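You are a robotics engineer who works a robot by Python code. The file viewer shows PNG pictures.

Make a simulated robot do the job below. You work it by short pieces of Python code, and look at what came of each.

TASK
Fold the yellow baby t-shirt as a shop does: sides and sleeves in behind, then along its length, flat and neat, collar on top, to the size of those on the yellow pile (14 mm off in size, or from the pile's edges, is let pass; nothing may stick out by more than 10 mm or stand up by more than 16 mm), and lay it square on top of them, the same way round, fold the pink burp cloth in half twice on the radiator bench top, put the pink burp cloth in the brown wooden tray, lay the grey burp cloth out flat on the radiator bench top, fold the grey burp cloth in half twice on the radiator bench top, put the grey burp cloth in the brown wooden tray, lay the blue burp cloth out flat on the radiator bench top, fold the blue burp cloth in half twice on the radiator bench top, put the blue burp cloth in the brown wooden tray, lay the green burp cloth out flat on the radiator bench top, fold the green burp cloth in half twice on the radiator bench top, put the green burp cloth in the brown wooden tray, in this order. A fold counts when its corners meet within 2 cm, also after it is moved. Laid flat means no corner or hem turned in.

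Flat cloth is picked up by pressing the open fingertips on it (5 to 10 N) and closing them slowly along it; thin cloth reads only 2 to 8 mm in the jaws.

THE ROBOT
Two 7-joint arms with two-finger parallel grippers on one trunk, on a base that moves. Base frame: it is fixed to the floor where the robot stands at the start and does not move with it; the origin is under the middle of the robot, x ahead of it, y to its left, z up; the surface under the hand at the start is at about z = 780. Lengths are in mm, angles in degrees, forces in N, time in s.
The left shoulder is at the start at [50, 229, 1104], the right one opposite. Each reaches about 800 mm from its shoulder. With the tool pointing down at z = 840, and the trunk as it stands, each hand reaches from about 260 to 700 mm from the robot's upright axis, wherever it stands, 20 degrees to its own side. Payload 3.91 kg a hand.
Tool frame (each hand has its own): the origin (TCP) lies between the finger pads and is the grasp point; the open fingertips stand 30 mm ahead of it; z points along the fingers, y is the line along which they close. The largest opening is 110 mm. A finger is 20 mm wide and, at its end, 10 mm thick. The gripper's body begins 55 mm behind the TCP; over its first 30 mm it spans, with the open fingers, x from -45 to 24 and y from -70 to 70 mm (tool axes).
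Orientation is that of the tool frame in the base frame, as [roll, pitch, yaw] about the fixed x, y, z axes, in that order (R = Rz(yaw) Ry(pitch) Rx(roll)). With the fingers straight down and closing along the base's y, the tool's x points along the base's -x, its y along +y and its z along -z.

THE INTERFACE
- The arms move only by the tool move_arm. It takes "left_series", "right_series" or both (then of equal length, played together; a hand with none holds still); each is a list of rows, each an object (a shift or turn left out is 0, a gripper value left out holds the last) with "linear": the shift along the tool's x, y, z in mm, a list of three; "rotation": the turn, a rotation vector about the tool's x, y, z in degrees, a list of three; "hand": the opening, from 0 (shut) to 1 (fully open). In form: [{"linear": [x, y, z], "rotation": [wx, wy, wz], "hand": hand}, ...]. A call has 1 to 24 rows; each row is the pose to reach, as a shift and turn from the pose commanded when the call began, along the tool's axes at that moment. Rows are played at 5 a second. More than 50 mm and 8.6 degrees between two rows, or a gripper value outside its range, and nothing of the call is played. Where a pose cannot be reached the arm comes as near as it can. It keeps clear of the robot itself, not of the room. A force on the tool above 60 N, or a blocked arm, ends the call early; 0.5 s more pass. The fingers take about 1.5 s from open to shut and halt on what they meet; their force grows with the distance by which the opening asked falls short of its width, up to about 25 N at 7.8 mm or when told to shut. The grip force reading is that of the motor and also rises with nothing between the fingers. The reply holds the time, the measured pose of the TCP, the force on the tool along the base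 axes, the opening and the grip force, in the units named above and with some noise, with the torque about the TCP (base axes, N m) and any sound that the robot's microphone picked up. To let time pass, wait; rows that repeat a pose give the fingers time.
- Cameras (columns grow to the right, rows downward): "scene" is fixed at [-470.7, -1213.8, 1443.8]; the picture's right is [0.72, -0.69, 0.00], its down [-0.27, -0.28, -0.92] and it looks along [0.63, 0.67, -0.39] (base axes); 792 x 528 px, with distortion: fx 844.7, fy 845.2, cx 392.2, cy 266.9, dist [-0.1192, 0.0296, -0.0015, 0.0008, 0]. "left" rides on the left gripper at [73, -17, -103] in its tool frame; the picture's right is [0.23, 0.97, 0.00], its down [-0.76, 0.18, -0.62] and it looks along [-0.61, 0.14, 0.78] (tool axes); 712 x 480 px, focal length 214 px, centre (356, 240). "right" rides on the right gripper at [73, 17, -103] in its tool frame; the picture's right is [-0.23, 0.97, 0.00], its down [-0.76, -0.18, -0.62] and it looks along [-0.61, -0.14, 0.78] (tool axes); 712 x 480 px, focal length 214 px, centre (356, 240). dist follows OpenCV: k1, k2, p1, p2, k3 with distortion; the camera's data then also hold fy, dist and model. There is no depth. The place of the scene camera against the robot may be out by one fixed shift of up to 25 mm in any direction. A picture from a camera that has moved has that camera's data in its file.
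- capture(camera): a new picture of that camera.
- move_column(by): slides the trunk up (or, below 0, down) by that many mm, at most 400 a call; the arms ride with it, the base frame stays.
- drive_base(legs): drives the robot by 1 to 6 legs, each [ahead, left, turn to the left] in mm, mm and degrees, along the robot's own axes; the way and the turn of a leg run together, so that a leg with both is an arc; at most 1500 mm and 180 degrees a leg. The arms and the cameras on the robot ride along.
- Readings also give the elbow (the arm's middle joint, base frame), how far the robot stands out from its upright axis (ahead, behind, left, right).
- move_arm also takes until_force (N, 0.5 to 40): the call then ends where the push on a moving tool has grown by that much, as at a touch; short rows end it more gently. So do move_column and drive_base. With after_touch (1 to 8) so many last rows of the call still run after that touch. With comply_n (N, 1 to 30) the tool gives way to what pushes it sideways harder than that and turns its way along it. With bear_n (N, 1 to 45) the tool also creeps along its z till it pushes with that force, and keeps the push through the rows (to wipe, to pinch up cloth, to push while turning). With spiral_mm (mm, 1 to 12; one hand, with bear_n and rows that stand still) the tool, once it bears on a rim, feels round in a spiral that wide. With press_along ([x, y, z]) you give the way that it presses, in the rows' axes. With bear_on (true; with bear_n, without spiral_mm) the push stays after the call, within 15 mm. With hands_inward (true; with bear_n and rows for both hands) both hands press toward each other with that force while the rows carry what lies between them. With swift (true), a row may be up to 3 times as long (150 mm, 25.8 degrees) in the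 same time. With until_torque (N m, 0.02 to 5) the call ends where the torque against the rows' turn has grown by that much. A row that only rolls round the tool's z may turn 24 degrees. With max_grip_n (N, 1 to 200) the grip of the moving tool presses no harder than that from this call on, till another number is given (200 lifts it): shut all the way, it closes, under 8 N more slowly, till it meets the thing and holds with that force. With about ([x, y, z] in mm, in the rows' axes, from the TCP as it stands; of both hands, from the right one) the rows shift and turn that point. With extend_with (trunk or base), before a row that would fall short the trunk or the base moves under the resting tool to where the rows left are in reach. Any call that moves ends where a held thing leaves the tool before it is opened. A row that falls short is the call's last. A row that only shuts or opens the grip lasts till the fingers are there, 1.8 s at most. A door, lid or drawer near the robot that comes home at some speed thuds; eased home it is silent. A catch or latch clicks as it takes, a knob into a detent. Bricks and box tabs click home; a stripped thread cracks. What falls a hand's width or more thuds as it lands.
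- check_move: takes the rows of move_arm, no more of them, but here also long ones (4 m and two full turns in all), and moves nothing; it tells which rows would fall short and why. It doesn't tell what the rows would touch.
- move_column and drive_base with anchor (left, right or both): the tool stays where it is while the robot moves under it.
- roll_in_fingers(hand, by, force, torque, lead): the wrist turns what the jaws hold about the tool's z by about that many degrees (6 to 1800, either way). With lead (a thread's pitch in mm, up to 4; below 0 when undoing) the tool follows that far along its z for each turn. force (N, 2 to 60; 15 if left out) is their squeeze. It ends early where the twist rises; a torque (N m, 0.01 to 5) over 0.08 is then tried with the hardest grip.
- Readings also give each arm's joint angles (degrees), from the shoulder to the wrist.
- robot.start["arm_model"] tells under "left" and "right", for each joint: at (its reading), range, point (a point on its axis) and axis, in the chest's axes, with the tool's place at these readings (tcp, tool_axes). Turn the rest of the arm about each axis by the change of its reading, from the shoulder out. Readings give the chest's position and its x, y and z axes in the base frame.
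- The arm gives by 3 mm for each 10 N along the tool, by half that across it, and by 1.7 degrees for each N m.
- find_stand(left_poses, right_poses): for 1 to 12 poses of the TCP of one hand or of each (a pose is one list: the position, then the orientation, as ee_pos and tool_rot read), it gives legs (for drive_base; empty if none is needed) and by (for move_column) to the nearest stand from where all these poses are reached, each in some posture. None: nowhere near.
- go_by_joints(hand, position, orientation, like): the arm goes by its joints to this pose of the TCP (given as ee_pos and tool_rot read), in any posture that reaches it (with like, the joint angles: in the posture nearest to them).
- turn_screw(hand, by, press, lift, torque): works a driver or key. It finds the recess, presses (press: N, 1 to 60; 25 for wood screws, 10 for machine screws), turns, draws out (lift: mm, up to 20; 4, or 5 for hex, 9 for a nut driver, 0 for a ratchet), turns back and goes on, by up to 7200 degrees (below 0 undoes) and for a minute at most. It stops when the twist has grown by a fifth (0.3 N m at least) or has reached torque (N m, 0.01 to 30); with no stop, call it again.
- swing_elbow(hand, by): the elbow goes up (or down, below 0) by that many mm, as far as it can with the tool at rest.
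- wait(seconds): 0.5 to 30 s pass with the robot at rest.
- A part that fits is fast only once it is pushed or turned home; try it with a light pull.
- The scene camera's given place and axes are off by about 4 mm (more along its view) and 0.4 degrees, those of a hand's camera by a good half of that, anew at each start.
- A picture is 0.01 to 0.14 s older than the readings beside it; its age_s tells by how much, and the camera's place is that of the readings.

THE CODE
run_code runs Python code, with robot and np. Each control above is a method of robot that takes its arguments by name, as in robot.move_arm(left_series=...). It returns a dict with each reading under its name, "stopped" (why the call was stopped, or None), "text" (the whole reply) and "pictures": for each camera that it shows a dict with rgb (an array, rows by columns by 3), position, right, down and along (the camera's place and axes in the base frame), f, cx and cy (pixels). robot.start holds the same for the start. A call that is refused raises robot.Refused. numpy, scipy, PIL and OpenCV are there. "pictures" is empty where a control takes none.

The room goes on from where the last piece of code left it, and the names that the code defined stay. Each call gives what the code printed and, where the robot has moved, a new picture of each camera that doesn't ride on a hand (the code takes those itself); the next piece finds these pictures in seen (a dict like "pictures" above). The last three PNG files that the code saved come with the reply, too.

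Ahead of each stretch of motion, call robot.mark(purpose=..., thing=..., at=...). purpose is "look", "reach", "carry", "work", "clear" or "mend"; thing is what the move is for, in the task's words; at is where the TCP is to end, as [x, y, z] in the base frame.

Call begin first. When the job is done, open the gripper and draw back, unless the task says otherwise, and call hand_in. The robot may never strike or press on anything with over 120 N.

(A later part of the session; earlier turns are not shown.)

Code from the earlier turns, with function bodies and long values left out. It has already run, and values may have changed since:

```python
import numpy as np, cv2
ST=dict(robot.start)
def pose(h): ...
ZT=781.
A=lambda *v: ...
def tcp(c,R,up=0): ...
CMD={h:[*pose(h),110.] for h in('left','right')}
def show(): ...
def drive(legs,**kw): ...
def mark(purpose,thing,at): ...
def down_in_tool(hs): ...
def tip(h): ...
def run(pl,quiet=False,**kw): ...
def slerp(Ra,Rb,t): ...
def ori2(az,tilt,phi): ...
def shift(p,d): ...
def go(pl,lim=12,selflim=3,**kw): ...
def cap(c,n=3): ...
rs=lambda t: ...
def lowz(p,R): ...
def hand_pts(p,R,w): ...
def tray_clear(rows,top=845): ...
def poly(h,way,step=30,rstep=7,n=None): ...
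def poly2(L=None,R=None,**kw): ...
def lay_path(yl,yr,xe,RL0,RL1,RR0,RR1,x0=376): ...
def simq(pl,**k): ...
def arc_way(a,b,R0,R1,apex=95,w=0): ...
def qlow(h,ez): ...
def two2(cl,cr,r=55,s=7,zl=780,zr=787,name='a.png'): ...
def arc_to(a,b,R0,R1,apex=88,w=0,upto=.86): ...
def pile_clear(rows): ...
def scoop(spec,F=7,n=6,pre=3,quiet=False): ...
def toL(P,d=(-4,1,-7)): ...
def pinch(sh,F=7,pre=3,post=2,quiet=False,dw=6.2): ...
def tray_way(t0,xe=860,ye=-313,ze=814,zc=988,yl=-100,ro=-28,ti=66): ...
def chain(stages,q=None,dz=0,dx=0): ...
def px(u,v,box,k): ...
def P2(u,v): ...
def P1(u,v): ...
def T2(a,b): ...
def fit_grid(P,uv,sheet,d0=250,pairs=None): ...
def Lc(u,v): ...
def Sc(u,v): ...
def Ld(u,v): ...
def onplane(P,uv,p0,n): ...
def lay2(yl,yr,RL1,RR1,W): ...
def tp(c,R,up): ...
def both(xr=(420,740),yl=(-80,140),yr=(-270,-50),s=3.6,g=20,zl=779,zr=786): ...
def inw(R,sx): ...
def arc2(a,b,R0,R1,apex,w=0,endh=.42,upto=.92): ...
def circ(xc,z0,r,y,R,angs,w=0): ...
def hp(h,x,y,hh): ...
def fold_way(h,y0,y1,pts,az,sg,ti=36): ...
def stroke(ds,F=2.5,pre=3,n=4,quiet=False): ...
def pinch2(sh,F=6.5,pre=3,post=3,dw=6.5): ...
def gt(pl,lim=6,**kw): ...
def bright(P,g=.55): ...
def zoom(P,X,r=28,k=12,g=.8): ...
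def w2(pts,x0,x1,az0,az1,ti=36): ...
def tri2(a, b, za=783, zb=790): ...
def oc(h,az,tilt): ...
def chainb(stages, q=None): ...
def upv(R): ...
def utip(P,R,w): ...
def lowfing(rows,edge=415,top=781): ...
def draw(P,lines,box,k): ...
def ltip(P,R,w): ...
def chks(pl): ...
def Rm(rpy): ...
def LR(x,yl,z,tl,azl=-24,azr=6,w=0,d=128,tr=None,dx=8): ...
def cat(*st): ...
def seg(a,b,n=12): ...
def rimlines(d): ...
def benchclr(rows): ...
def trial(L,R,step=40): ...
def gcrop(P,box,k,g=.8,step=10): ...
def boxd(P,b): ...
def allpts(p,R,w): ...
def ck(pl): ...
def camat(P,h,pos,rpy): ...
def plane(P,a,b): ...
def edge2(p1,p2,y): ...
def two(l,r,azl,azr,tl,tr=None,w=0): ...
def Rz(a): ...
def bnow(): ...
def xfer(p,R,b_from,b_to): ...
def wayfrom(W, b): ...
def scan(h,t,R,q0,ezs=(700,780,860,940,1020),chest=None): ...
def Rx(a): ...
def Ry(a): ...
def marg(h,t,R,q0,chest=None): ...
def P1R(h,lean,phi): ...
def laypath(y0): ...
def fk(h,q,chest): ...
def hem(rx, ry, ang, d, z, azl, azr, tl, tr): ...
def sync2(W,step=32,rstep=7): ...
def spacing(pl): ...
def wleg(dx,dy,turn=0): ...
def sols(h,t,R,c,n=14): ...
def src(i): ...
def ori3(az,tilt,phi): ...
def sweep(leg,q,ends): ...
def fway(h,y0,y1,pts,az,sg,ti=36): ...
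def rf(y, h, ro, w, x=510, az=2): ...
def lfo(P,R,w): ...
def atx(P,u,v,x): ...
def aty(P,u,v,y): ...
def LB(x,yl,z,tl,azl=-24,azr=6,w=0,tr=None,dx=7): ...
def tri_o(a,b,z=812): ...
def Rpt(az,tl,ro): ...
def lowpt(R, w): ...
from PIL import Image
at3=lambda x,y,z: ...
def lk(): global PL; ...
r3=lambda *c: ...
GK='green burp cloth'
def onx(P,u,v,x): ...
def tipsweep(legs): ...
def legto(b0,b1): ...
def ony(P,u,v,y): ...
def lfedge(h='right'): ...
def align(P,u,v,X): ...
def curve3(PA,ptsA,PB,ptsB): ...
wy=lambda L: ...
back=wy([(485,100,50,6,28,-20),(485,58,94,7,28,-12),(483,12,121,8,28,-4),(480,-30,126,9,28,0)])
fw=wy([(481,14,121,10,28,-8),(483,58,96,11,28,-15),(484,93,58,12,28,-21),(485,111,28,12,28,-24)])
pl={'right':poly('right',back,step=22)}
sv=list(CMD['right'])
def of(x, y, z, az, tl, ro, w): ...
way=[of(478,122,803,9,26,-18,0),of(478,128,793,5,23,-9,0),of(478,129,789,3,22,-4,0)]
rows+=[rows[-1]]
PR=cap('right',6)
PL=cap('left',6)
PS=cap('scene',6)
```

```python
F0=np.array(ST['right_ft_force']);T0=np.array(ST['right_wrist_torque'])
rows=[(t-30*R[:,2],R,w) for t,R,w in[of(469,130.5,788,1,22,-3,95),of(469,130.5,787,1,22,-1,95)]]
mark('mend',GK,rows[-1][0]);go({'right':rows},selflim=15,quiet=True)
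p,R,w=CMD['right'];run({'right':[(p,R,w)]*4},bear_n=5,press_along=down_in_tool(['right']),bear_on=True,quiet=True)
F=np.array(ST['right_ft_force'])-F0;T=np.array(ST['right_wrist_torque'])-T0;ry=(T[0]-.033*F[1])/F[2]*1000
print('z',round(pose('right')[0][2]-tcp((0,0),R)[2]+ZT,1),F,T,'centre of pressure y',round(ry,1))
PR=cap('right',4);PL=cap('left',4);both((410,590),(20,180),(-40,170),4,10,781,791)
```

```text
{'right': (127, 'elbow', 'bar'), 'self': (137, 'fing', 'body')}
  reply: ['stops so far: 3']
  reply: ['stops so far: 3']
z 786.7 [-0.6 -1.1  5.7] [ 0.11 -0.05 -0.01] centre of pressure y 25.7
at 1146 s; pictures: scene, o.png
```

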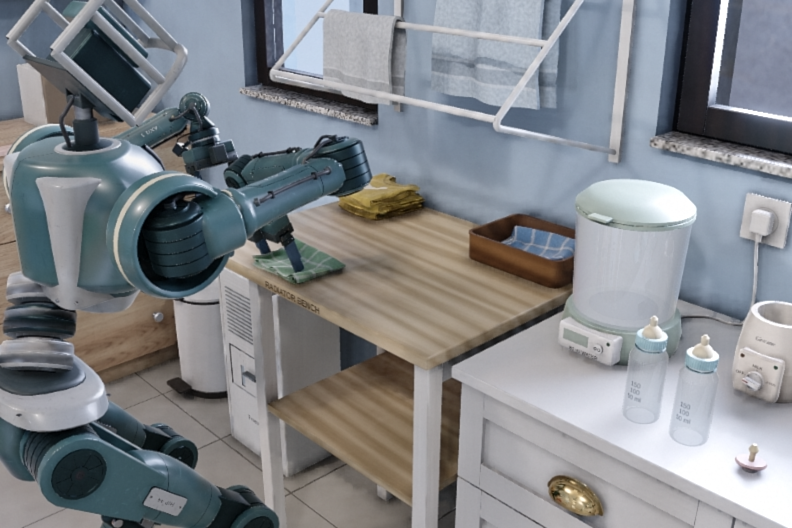

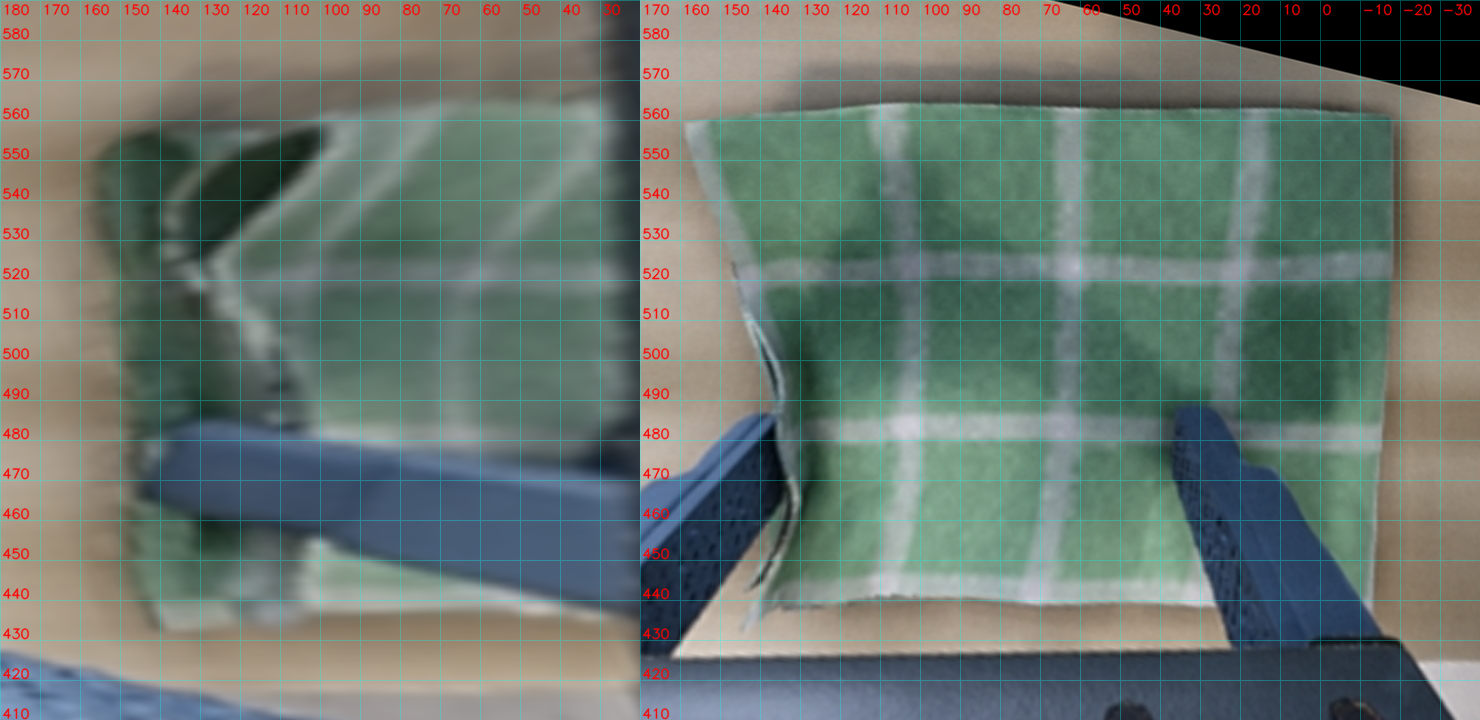

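```python
p,R,w=CMD['right']
rows=[(p+A(0,-(x-95)/2,0),R,x) for x in(98.7,98.7,102.4,102.4,102.4)]
mark('mend',GK,rows[-1][0]);run({'right':rows},bear_n=5,press_along=down_in_tool(['right']),bear_on=True)
PR=cap('right',5);PL=cap('left',5);PS=cap('scene',6);both((410,590),(20,180),(-40,170),4,10,781,791)
Image.fromarray(gcrop(PS,(240,225,360,295),12,1.)).save('b.png')
```

```text
reply: ['stops so far: 3']
t 1147.4 stopped None base [36.1, 26.2, -0.4] chest [36.4, 22.8, 1022.4]
  left [487.4, 325.8, 879.2] [179.9, 21.8, 94.2] F [0.0, -0.2, 0.1] w 83.5 g 0.1 elb [234.1, 508.9, 929.8] q [52, 58, -32, 100, -88, 103, 129] err [-1.8 -0.4  1.4]
  right [466.2, 80.9, 817.4] [179.4, -21.8, 1.2] F [-0.8, 0.1, 5.8] w 102.8 g 0.0 elb [393.0, -209.0, 1070.1] q [100, 4, -105, 100, 75, -77, -82] err [0. 0. 0.]
[(132, 'wrist', 'lstrut'), (128, 'elbow', 'bar')] (144, 'fing', 'body')
at 1147 s; pictures: scene, o.png, b.png
```

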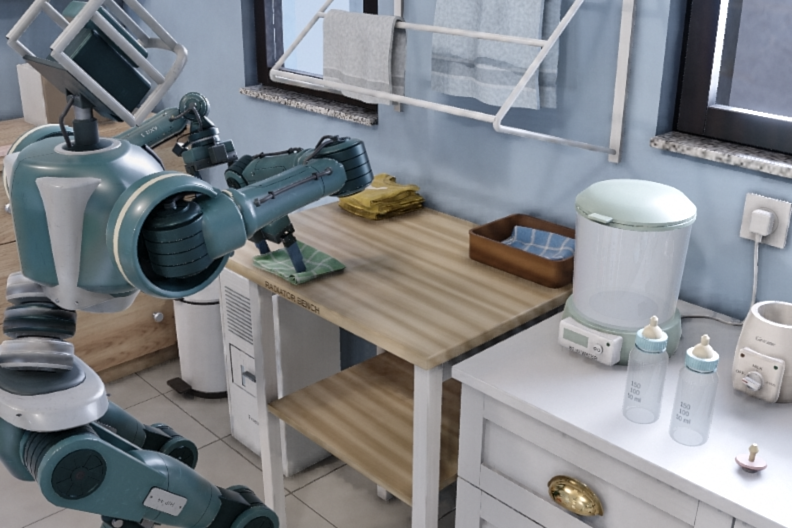

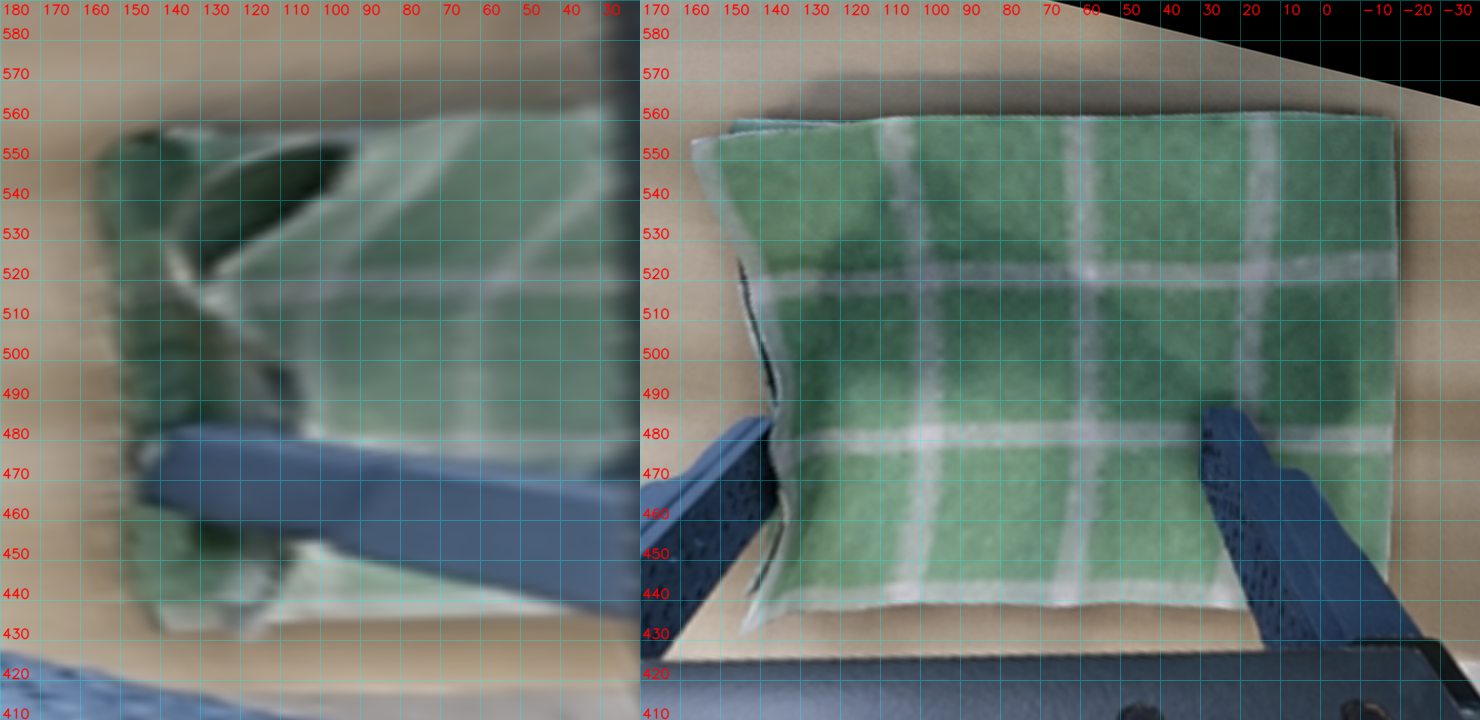

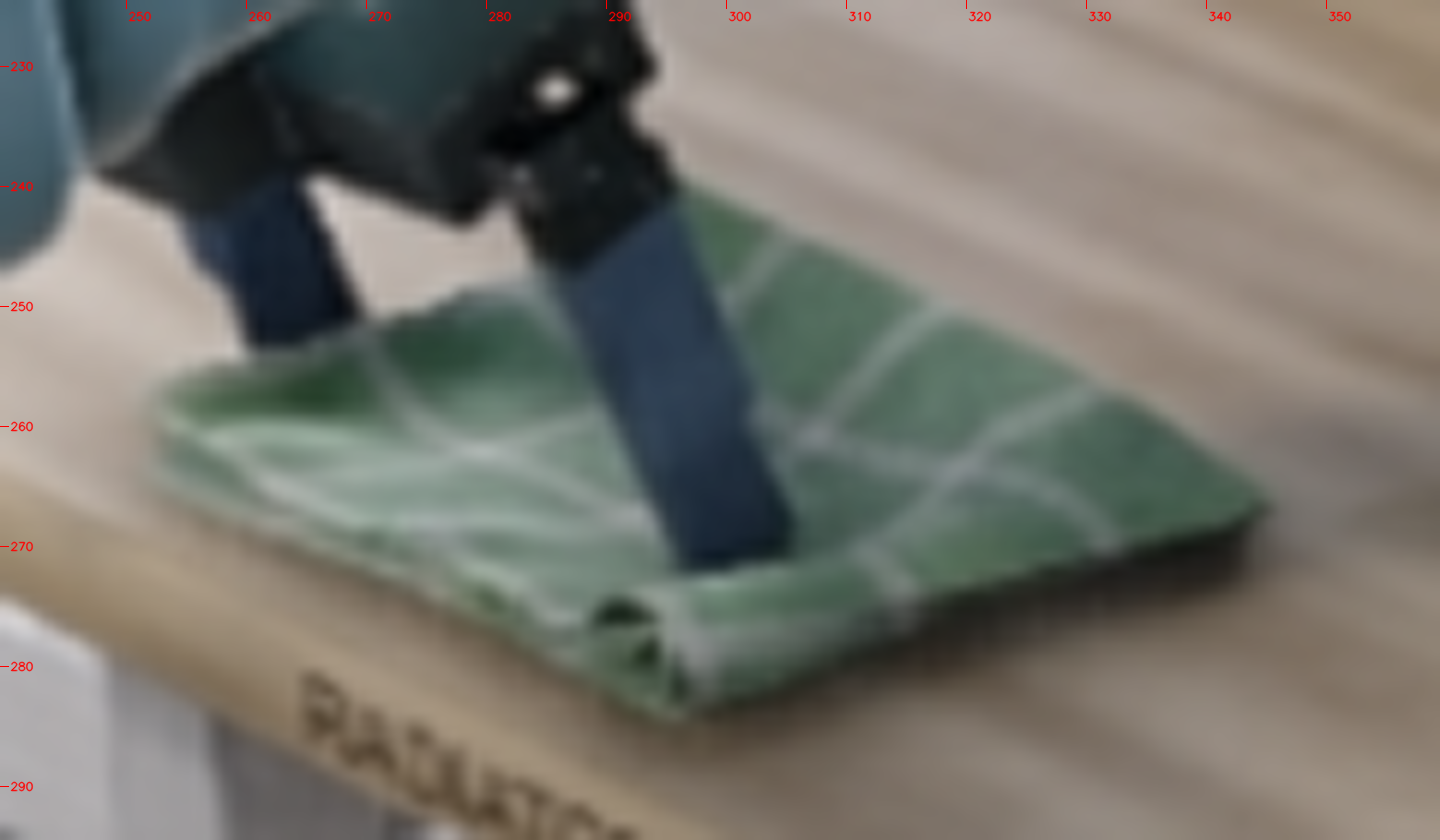

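```python
t=tip('right');R=CMD['right'][1]
way=[(t+A(0,1,6),R,102),(t+A(0,4,22),R,96),(A(478,100,832),ori2(1,24,0),60)]
pl={'right':poly('right',way,step=12)}
mark('clear',GK,pl['right'][-1][0]);go(pl,selflim=15)
PR=cap('right',10);PL=cap('left',10);PS=cap('scene',12);both((410,590),(20,180),(-40,170),4,10,781,791)
Image.fromarray(gcrop(PS,(240,225,360,295),12,1.)).save('b.png')
Image.fromarray(np.hstack([gcrop(PL,(280,215,380,270),9,.9,10),gcrop(PR,(300,200,370,270),495/70,.9,10)[:495]])).save('a.png')
```

```text
{'right': (126, 'elbow', 'bar'), 'self': (124, 'body', 'body')}
  reply: ['stops so far: 3']
t 1148.9 stopped None base [36.1, 26.2, -0.4] chest [36.8, 22.8, 1022.4]
  left [487.8, 325.7, 879.0] [179.9, 21.7, 94.2] F [0.3, 0.0, 0.1] w 83.5 g 0.1 elb [234.1, 508.9, 929.8] q [52, 58, -32, 100, -88, 103, 129] err [-1.4 -0.5  1.2]
  right [465.3, 99.4, 856.8] [179.5, -23.9, 1.2] F [0.2, -0.6, 0.1] w 60.0 g 0.0 elb [390.0, -196.1, 1088.8] q [103, 2, -101, 98, 78, -81, -83] err [0. 0. 0.]
[(132, 'wrist', 'lstrut'), (125, 'elbow', 'bar')] (126, 'body', 'body')
at 1149 s; pictures: scene, o.png, b.png, a.png
```

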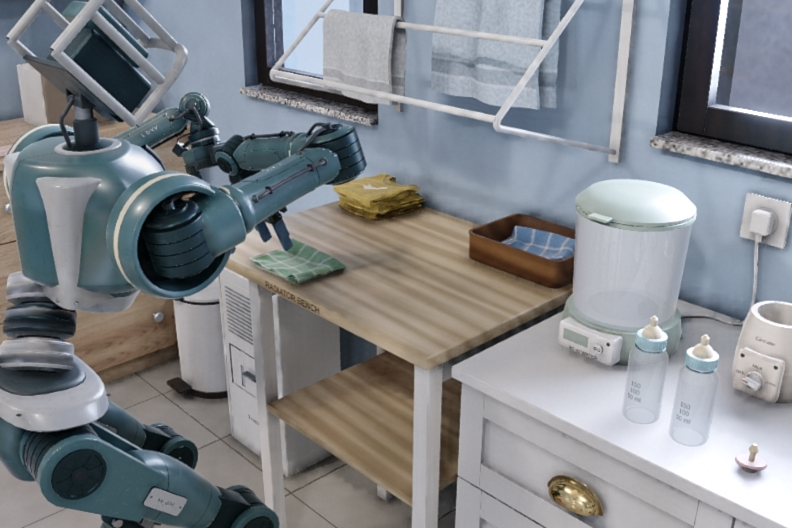

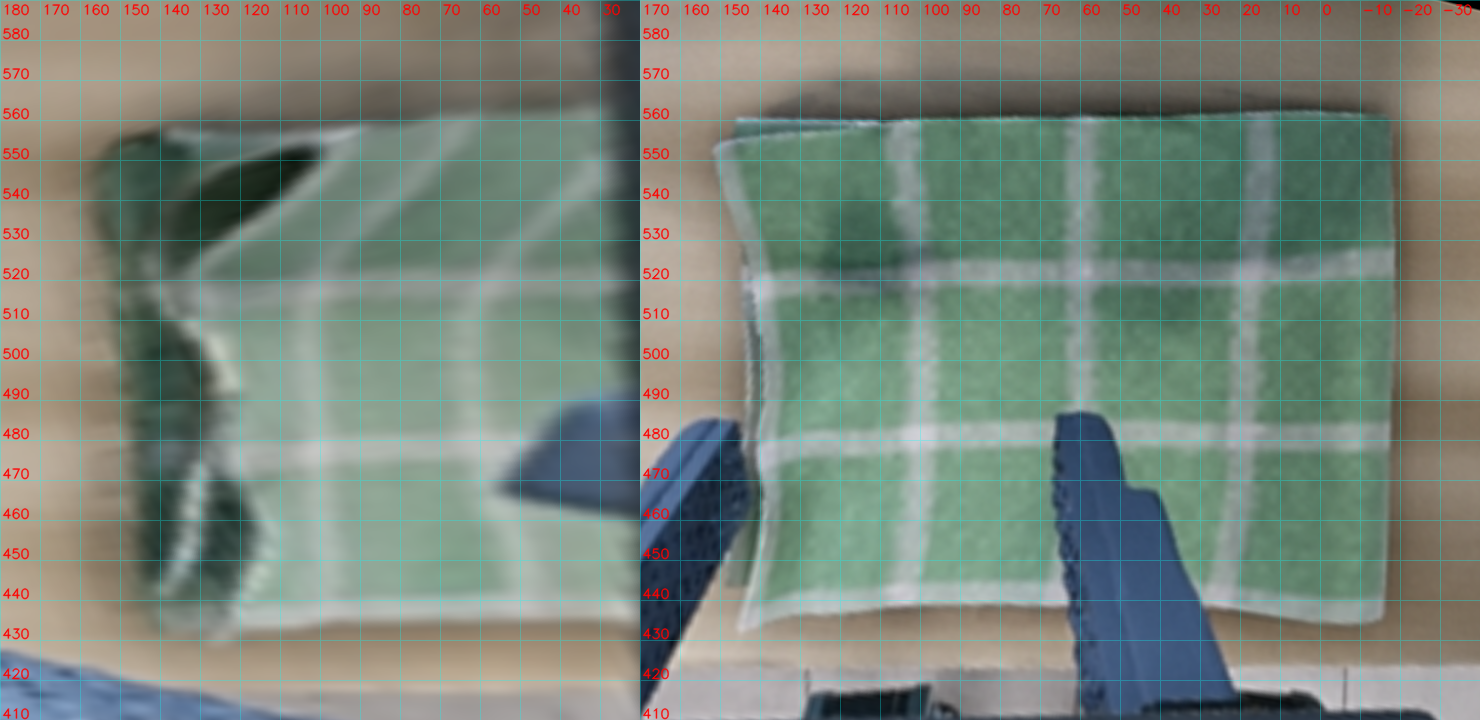

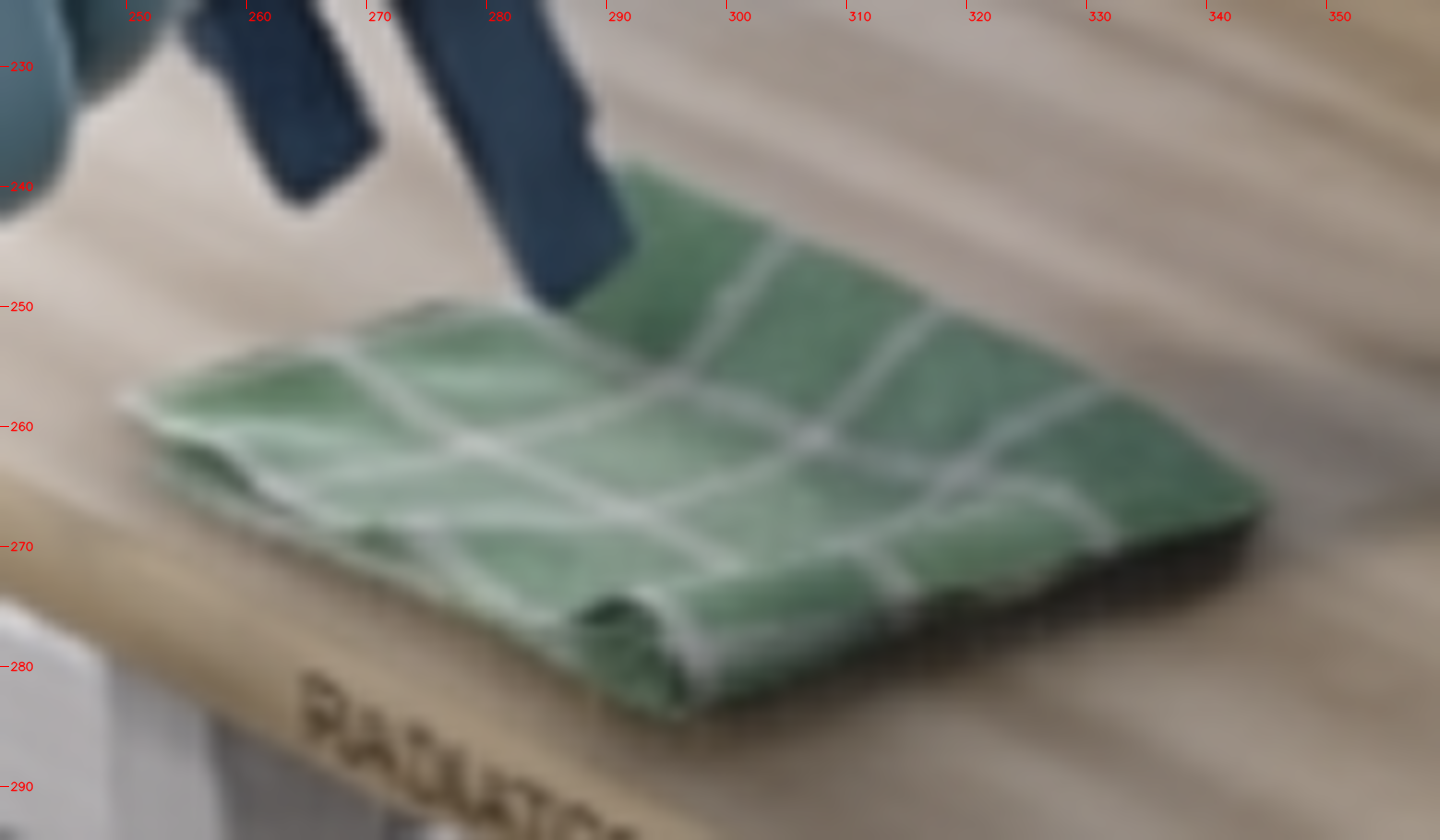

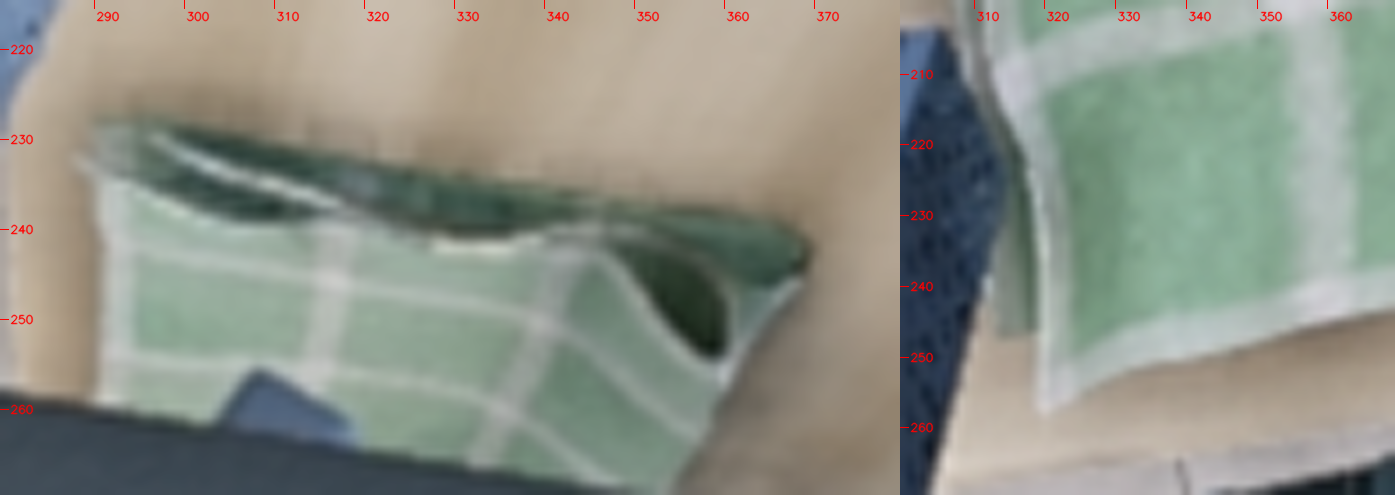

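```python
import inspect
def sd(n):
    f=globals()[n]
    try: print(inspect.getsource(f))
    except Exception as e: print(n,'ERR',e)
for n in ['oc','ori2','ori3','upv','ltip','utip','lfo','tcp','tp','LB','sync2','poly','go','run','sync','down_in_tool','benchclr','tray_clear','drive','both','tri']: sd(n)
print(ZT)
```

```text
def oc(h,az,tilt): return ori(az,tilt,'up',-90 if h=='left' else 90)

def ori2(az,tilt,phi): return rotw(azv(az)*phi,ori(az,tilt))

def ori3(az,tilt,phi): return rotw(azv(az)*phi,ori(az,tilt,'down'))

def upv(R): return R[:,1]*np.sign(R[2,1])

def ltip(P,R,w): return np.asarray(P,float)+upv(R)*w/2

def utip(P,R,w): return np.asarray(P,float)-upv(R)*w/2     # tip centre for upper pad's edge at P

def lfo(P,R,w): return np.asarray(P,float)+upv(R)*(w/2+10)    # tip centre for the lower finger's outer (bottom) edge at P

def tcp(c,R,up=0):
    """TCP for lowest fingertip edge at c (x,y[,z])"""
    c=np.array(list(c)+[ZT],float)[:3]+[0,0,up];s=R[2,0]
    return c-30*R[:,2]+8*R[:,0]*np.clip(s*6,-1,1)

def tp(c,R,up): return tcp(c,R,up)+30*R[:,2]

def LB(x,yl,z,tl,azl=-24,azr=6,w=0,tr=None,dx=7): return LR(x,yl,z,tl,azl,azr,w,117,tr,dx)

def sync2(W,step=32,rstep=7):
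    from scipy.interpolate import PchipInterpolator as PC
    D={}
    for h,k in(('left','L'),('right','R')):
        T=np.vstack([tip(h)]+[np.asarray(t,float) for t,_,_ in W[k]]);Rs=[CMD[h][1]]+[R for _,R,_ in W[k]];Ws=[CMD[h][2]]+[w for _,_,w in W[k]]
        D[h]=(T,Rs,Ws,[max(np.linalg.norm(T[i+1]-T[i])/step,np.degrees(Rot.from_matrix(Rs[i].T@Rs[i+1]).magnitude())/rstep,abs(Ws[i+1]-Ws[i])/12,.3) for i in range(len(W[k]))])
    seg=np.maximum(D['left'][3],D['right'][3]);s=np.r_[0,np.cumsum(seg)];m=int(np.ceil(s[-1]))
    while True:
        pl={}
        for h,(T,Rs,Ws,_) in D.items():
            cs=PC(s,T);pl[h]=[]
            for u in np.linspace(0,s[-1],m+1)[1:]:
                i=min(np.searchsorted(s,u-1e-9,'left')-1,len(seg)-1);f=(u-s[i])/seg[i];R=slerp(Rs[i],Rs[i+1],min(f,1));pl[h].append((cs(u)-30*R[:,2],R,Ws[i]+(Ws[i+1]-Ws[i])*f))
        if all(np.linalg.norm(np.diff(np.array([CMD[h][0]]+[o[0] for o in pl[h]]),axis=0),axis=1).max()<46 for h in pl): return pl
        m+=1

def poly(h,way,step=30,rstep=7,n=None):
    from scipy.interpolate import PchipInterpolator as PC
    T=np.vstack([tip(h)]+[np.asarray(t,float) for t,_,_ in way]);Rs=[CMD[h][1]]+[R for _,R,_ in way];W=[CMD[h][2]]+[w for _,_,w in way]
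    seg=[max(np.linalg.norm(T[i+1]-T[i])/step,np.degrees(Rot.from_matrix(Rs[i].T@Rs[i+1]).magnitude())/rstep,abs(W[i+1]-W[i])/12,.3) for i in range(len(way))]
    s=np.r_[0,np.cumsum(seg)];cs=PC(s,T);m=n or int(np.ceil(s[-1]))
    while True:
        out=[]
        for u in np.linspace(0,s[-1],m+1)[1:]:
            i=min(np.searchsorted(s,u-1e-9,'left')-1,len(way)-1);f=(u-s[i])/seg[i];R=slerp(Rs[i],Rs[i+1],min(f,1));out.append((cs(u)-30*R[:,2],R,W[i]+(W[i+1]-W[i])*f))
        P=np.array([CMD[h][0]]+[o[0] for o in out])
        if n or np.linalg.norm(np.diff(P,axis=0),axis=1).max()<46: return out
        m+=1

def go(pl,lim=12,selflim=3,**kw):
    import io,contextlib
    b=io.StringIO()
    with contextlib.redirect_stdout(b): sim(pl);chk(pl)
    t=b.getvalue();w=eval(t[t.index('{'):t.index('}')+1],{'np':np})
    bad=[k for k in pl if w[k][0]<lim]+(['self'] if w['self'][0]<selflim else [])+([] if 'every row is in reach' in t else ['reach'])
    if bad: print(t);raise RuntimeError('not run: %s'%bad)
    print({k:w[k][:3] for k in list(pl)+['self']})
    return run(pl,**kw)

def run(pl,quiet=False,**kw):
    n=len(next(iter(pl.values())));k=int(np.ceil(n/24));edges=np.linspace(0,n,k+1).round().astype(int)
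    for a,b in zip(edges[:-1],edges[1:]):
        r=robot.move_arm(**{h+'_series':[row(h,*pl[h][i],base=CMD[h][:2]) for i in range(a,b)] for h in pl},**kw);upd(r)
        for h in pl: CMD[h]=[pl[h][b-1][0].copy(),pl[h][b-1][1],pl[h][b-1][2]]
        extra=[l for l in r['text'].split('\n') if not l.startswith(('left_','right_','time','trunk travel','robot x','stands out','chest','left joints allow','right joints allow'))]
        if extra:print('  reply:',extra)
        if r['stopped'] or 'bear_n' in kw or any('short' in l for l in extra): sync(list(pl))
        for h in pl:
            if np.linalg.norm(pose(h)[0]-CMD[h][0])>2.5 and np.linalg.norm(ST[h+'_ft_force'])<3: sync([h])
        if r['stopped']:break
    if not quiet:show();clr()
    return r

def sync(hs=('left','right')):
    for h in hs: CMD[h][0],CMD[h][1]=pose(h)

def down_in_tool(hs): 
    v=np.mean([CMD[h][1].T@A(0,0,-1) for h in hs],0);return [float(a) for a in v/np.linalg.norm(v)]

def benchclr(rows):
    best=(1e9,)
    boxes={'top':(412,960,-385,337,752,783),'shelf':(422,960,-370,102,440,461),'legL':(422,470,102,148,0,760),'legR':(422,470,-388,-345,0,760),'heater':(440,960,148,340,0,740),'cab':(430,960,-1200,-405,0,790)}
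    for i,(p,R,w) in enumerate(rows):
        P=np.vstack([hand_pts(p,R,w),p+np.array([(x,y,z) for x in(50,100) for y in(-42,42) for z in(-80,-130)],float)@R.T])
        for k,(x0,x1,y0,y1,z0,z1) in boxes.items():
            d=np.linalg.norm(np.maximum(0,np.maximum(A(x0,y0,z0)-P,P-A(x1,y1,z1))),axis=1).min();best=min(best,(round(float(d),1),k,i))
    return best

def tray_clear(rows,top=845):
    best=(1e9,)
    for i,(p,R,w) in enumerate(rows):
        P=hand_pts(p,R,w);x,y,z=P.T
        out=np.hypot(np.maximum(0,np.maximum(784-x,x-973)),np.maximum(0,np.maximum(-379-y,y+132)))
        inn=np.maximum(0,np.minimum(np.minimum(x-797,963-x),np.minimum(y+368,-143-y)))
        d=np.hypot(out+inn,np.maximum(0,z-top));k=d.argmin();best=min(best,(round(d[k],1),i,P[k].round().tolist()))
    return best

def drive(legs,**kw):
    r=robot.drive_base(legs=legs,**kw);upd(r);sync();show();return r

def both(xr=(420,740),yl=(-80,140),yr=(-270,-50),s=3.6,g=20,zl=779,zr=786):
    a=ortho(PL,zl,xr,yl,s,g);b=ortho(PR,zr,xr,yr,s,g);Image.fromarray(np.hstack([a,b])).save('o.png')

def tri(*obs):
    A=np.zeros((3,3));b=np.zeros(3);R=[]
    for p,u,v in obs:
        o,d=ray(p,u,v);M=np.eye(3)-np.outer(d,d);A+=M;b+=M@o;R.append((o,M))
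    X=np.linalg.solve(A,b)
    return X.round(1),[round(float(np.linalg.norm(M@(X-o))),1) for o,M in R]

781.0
at 1149 s; pictures: none, as the robot has not moved
```

```python
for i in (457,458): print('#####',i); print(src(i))
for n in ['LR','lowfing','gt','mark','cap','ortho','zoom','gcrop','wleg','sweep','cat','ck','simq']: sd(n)
PL=cap('left',4);PR=cap('right',4);PS=cap('scene',3)
Image.fromarray(np.hstack([bright(PL,.8)['rgb'],bright(PR,.8)['rgb']])).save('h.png')
both((400,620),(-60,190),(-60,190),3.6,10,782,790)
Image.fromarray(PS['rgb']).save('s.png')
show()
```

```text
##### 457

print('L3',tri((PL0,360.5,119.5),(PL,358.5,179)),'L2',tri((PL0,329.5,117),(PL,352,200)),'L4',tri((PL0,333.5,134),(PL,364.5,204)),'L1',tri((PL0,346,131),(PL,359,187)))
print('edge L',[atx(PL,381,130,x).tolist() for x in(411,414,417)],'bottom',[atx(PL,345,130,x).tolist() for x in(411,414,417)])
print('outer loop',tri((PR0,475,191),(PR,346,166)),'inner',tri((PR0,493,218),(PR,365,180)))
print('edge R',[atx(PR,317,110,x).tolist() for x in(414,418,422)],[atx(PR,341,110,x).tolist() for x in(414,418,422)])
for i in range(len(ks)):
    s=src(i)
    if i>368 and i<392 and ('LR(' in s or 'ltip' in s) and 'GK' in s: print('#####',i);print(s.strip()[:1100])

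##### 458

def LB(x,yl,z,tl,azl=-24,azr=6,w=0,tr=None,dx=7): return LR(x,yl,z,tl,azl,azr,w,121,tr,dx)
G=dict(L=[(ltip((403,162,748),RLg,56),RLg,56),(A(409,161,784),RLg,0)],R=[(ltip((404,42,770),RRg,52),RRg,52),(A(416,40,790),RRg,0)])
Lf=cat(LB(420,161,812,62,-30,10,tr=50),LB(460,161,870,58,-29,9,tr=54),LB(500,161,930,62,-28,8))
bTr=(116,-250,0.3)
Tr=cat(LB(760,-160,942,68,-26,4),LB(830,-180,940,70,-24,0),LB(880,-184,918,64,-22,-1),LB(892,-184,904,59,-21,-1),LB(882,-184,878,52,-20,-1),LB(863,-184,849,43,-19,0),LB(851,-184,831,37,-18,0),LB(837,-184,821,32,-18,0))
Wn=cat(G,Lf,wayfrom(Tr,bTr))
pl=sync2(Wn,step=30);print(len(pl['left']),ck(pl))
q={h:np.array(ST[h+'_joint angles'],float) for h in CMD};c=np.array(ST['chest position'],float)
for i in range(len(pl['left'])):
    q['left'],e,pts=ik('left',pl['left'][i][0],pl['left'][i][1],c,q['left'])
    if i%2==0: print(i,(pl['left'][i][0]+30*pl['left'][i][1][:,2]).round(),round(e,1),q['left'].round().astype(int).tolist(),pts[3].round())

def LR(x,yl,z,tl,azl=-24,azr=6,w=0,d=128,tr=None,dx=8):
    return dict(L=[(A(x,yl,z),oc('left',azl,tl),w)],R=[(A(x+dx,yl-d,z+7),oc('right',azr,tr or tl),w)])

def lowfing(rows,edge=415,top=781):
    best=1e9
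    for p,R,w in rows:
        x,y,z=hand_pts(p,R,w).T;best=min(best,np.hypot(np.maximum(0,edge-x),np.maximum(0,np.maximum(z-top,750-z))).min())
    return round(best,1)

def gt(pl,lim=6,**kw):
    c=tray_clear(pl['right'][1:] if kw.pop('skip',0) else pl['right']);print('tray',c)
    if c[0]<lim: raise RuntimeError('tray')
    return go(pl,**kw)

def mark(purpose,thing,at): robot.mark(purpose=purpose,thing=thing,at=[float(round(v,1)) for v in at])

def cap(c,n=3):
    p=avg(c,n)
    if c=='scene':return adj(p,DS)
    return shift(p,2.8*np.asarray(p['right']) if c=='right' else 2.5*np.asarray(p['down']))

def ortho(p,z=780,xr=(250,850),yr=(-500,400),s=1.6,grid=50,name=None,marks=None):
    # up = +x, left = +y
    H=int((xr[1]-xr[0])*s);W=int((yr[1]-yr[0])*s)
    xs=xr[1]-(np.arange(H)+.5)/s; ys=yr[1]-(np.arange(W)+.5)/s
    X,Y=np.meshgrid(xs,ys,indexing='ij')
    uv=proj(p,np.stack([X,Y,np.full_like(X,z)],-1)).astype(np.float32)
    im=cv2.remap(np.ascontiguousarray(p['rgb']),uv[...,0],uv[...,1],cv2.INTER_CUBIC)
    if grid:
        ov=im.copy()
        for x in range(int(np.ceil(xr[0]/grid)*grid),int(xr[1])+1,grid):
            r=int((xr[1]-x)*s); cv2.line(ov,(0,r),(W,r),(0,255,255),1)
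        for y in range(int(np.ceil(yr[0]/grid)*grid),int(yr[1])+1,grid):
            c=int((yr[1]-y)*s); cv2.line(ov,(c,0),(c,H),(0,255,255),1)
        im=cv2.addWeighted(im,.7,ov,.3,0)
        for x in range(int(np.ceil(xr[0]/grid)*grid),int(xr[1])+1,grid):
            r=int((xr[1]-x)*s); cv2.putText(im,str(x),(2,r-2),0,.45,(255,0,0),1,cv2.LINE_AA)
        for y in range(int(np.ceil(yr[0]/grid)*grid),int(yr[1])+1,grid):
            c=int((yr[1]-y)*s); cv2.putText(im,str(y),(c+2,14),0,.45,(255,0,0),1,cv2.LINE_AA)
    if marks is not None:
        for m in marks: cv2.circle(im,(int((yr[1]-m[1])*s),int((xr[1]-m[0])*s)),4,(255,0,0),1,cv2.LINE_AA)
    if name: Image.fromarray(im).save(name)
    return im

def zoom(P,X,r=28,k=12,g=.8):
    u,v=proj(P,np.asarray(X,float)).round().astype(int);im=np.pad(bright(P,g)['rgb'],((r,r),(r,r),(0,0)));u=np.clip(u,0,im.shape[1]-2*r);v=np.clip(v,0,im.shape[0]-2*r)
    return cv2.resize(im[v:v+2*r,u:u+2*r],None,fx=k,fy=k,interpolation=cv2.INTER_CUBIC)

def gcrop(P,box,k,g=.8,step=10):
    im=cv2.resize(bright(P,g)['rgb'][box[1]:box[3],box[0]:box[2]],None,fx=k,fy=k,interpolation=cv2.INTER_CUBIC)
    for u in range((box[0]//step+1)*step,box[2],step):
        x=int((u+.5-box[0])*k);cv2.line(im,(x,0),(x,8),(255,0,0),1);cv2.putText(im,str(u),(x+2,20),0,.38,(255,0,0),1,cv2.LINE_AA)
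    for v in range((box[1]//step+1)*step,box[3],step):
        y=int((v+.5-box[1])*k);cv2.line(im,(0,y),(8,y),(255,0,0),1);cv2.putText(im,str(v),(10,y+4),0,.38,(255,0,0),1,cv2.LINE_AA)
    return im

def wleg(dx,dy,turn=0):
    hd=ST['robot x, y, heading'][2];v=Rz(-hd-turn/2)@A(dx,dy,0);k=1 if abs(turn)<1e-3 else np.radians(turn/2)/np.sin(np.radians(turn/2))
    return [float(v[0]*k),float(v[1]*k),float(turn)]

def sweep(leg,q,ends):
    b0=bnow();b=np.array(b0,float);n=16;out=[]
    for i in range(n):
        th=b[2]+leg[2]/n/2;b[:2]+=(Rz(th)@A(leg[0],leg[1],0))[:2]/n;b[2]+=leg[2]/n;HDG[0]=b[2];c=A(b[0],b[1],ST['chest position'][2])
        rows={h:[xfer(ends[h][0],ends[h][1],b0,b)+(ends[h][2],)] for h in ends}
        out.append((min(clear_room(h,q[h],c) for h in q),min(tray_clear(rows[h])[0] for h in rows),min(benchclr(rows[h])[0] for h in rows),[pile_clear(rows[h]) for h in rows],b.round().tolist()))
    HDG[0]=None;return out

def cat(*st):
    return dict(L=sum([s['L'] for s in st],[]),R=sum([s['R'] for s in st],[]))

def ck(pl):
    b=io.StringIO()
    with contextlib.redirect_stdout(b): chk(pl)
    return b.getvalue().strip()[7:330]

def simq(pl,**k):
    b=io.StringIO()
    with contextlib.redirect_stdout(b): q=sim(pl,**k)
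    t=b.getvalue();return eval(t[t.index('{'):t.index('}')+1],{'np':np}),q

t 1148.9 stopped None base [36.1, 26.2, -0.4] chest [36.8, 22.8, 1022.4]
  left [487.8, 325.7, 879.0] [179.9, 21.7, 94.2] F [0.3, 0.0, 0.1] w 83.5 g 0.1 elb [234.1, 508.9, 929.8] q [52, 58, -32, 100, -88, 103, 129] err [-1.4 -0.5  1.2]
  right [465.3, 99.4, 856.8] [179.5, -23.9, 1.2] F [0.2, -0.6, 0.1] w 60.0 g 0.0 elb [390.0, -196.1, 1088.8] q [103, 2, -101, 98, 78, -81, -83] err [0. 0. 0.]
at 1149 s; pictures: h.png, o.png, s.png
```

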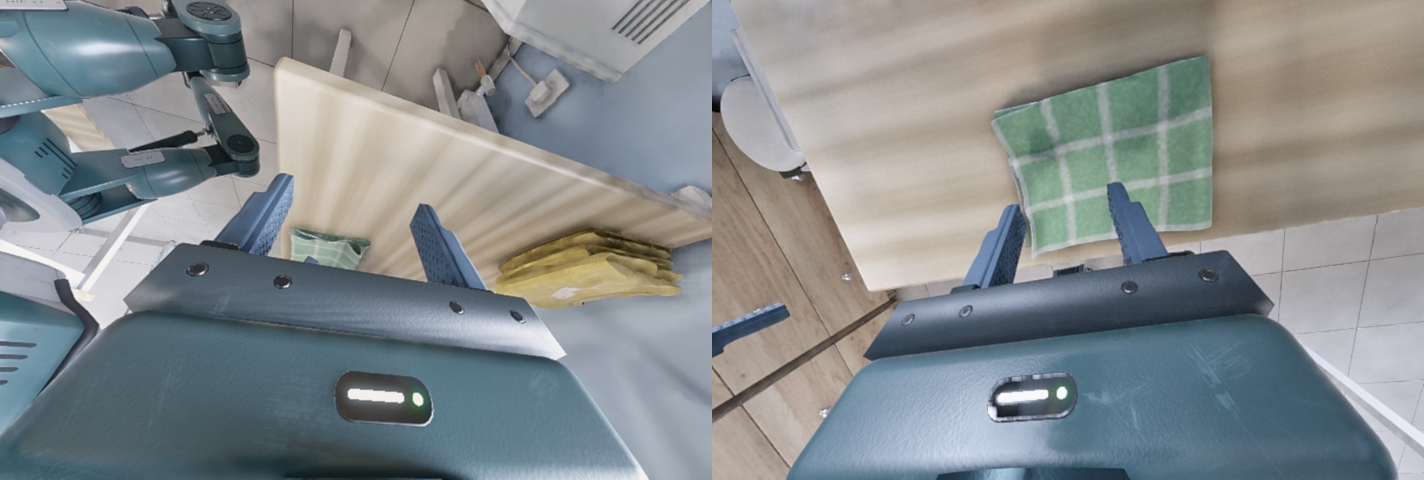

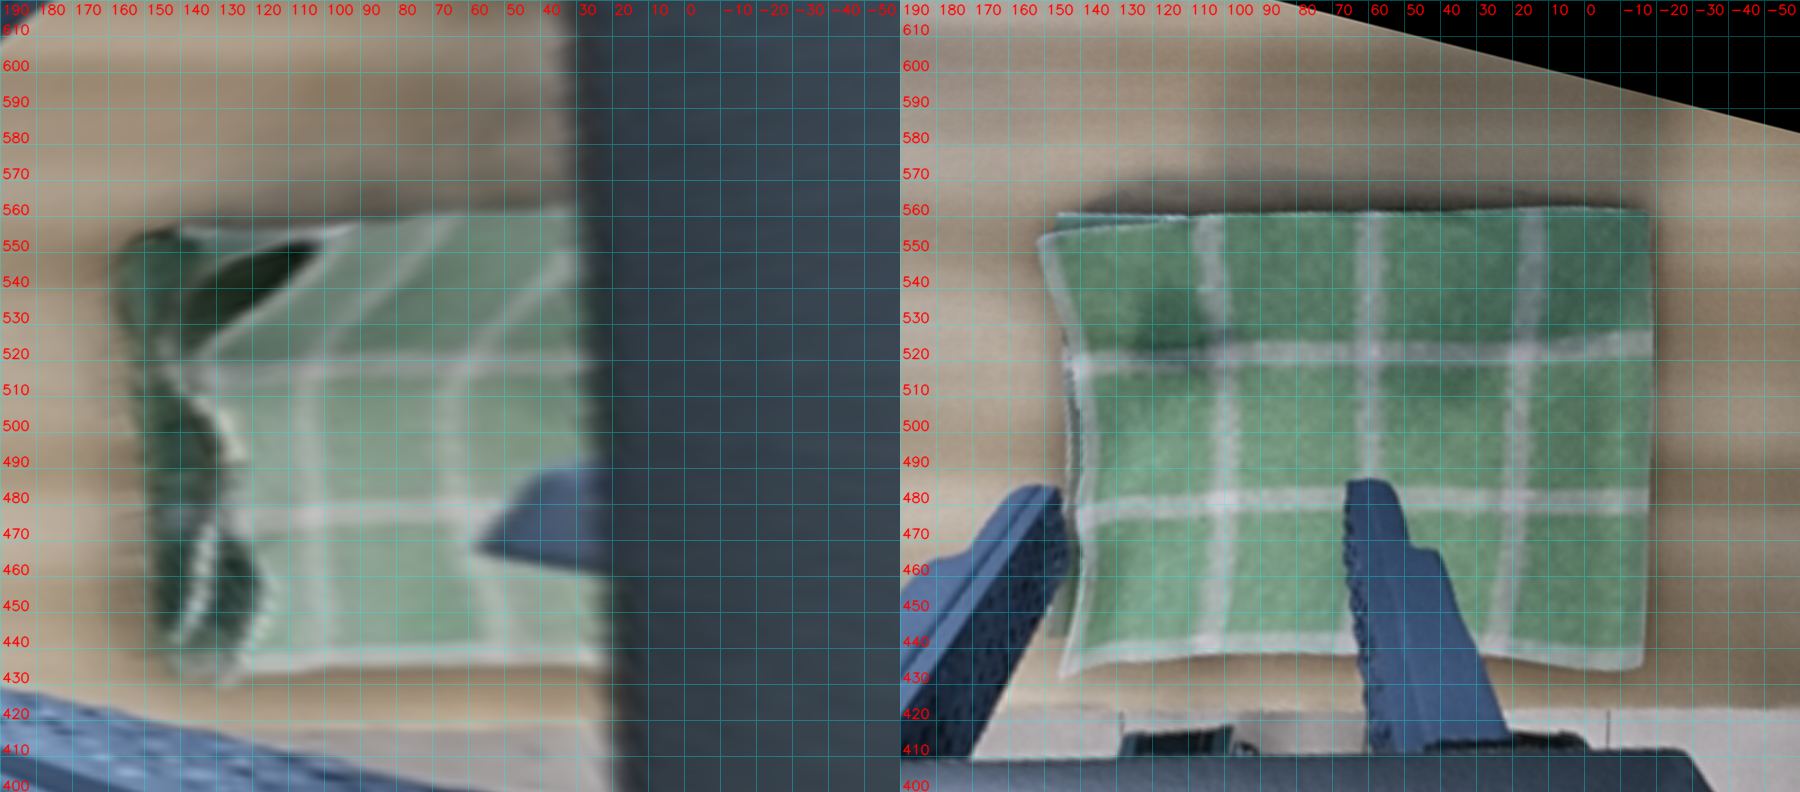

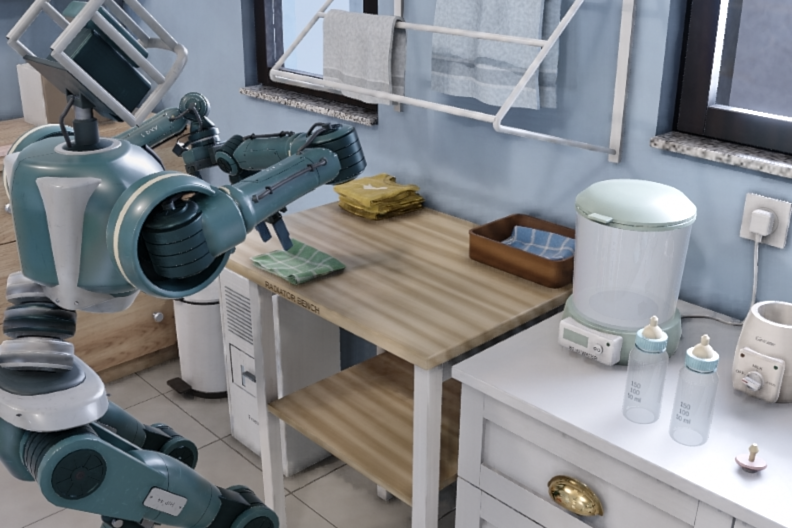

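```python
leg=wleg(-85-bnow()[0],5-bnow()[1]);print(leg)
RLp=ori3(-58,24,0);cL=(466,113);Rp=oc('right',24,55)
mark('reach',GK,tcp(cL,RLp,0))
r=drive([leg],anchor='both')
W=dict(L=[(A(478,220,842),slerp(CMD['left'][1],RLp,.55),50),(tp((468,125),RLp,40),RLp,20),(tp(cL,RLp,22),RLp,15),(tp(cL,RLp,8),RLp,15)],
       R=[(A(476,60,848),slerp(CMD['right'][1],Rp,.55),50),(lfo((474,27,822),Rp,40),Rp,40),(lfo((474,25,808),Rp,40),Rp,40),(lfo((474,25,798),Rp,40),Rp,40)])
pl=sync2(W,step=25);w,q=simq(pl);print(len(pl['left']),w,{h:q[h].round().astype(int).tolist() for h in pl},ck(pl),[benchclr(pl[h]) for h in pl])
```

```text
[-120.94904616010653, -22.044913993037515, 0.0]
t 1152.0 stopped None base [-87.1, -0.8, -0.4] chest [-86.1, 1.1, 1022.6]
  left [486.8, 324.8, 879.3] [-180.0, 21.5, 94.0] F [0.2, -0.1, 0.4] w 83.5 g 0.0 elb [200.0, 420.0, 954.0] q [70, 40, -42, 62, -100, 106, 110] err [0. 0. 0.]
  right [464.1, 98.6, 856.4] [179.8, -24.0, 1.0] F [0.1, -0.6, -0.1] w 60.0 g 0.1 elb [265.9, -175.8, 1063.7] q [98, -6, -101, 66, 79, -75, -106] err [0. 0. 0.]
13 {'left': (110, 'wrist', 'lstrut', 5), 'lefterr': 0, 'right': (151, 'cam', 'bar', 0), 'righterr': 0, 'self': (26, 'body', 'body', 12)} {'left': [57, 29, -46, 90, -115, 90, 167], 'right': [80, 23, -92, 102, 29, -60, -19]} every row is in reach [(5.2, 'top', 12), (15.0, 'top', 12)]
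at 1152 s; pictures: scene
```

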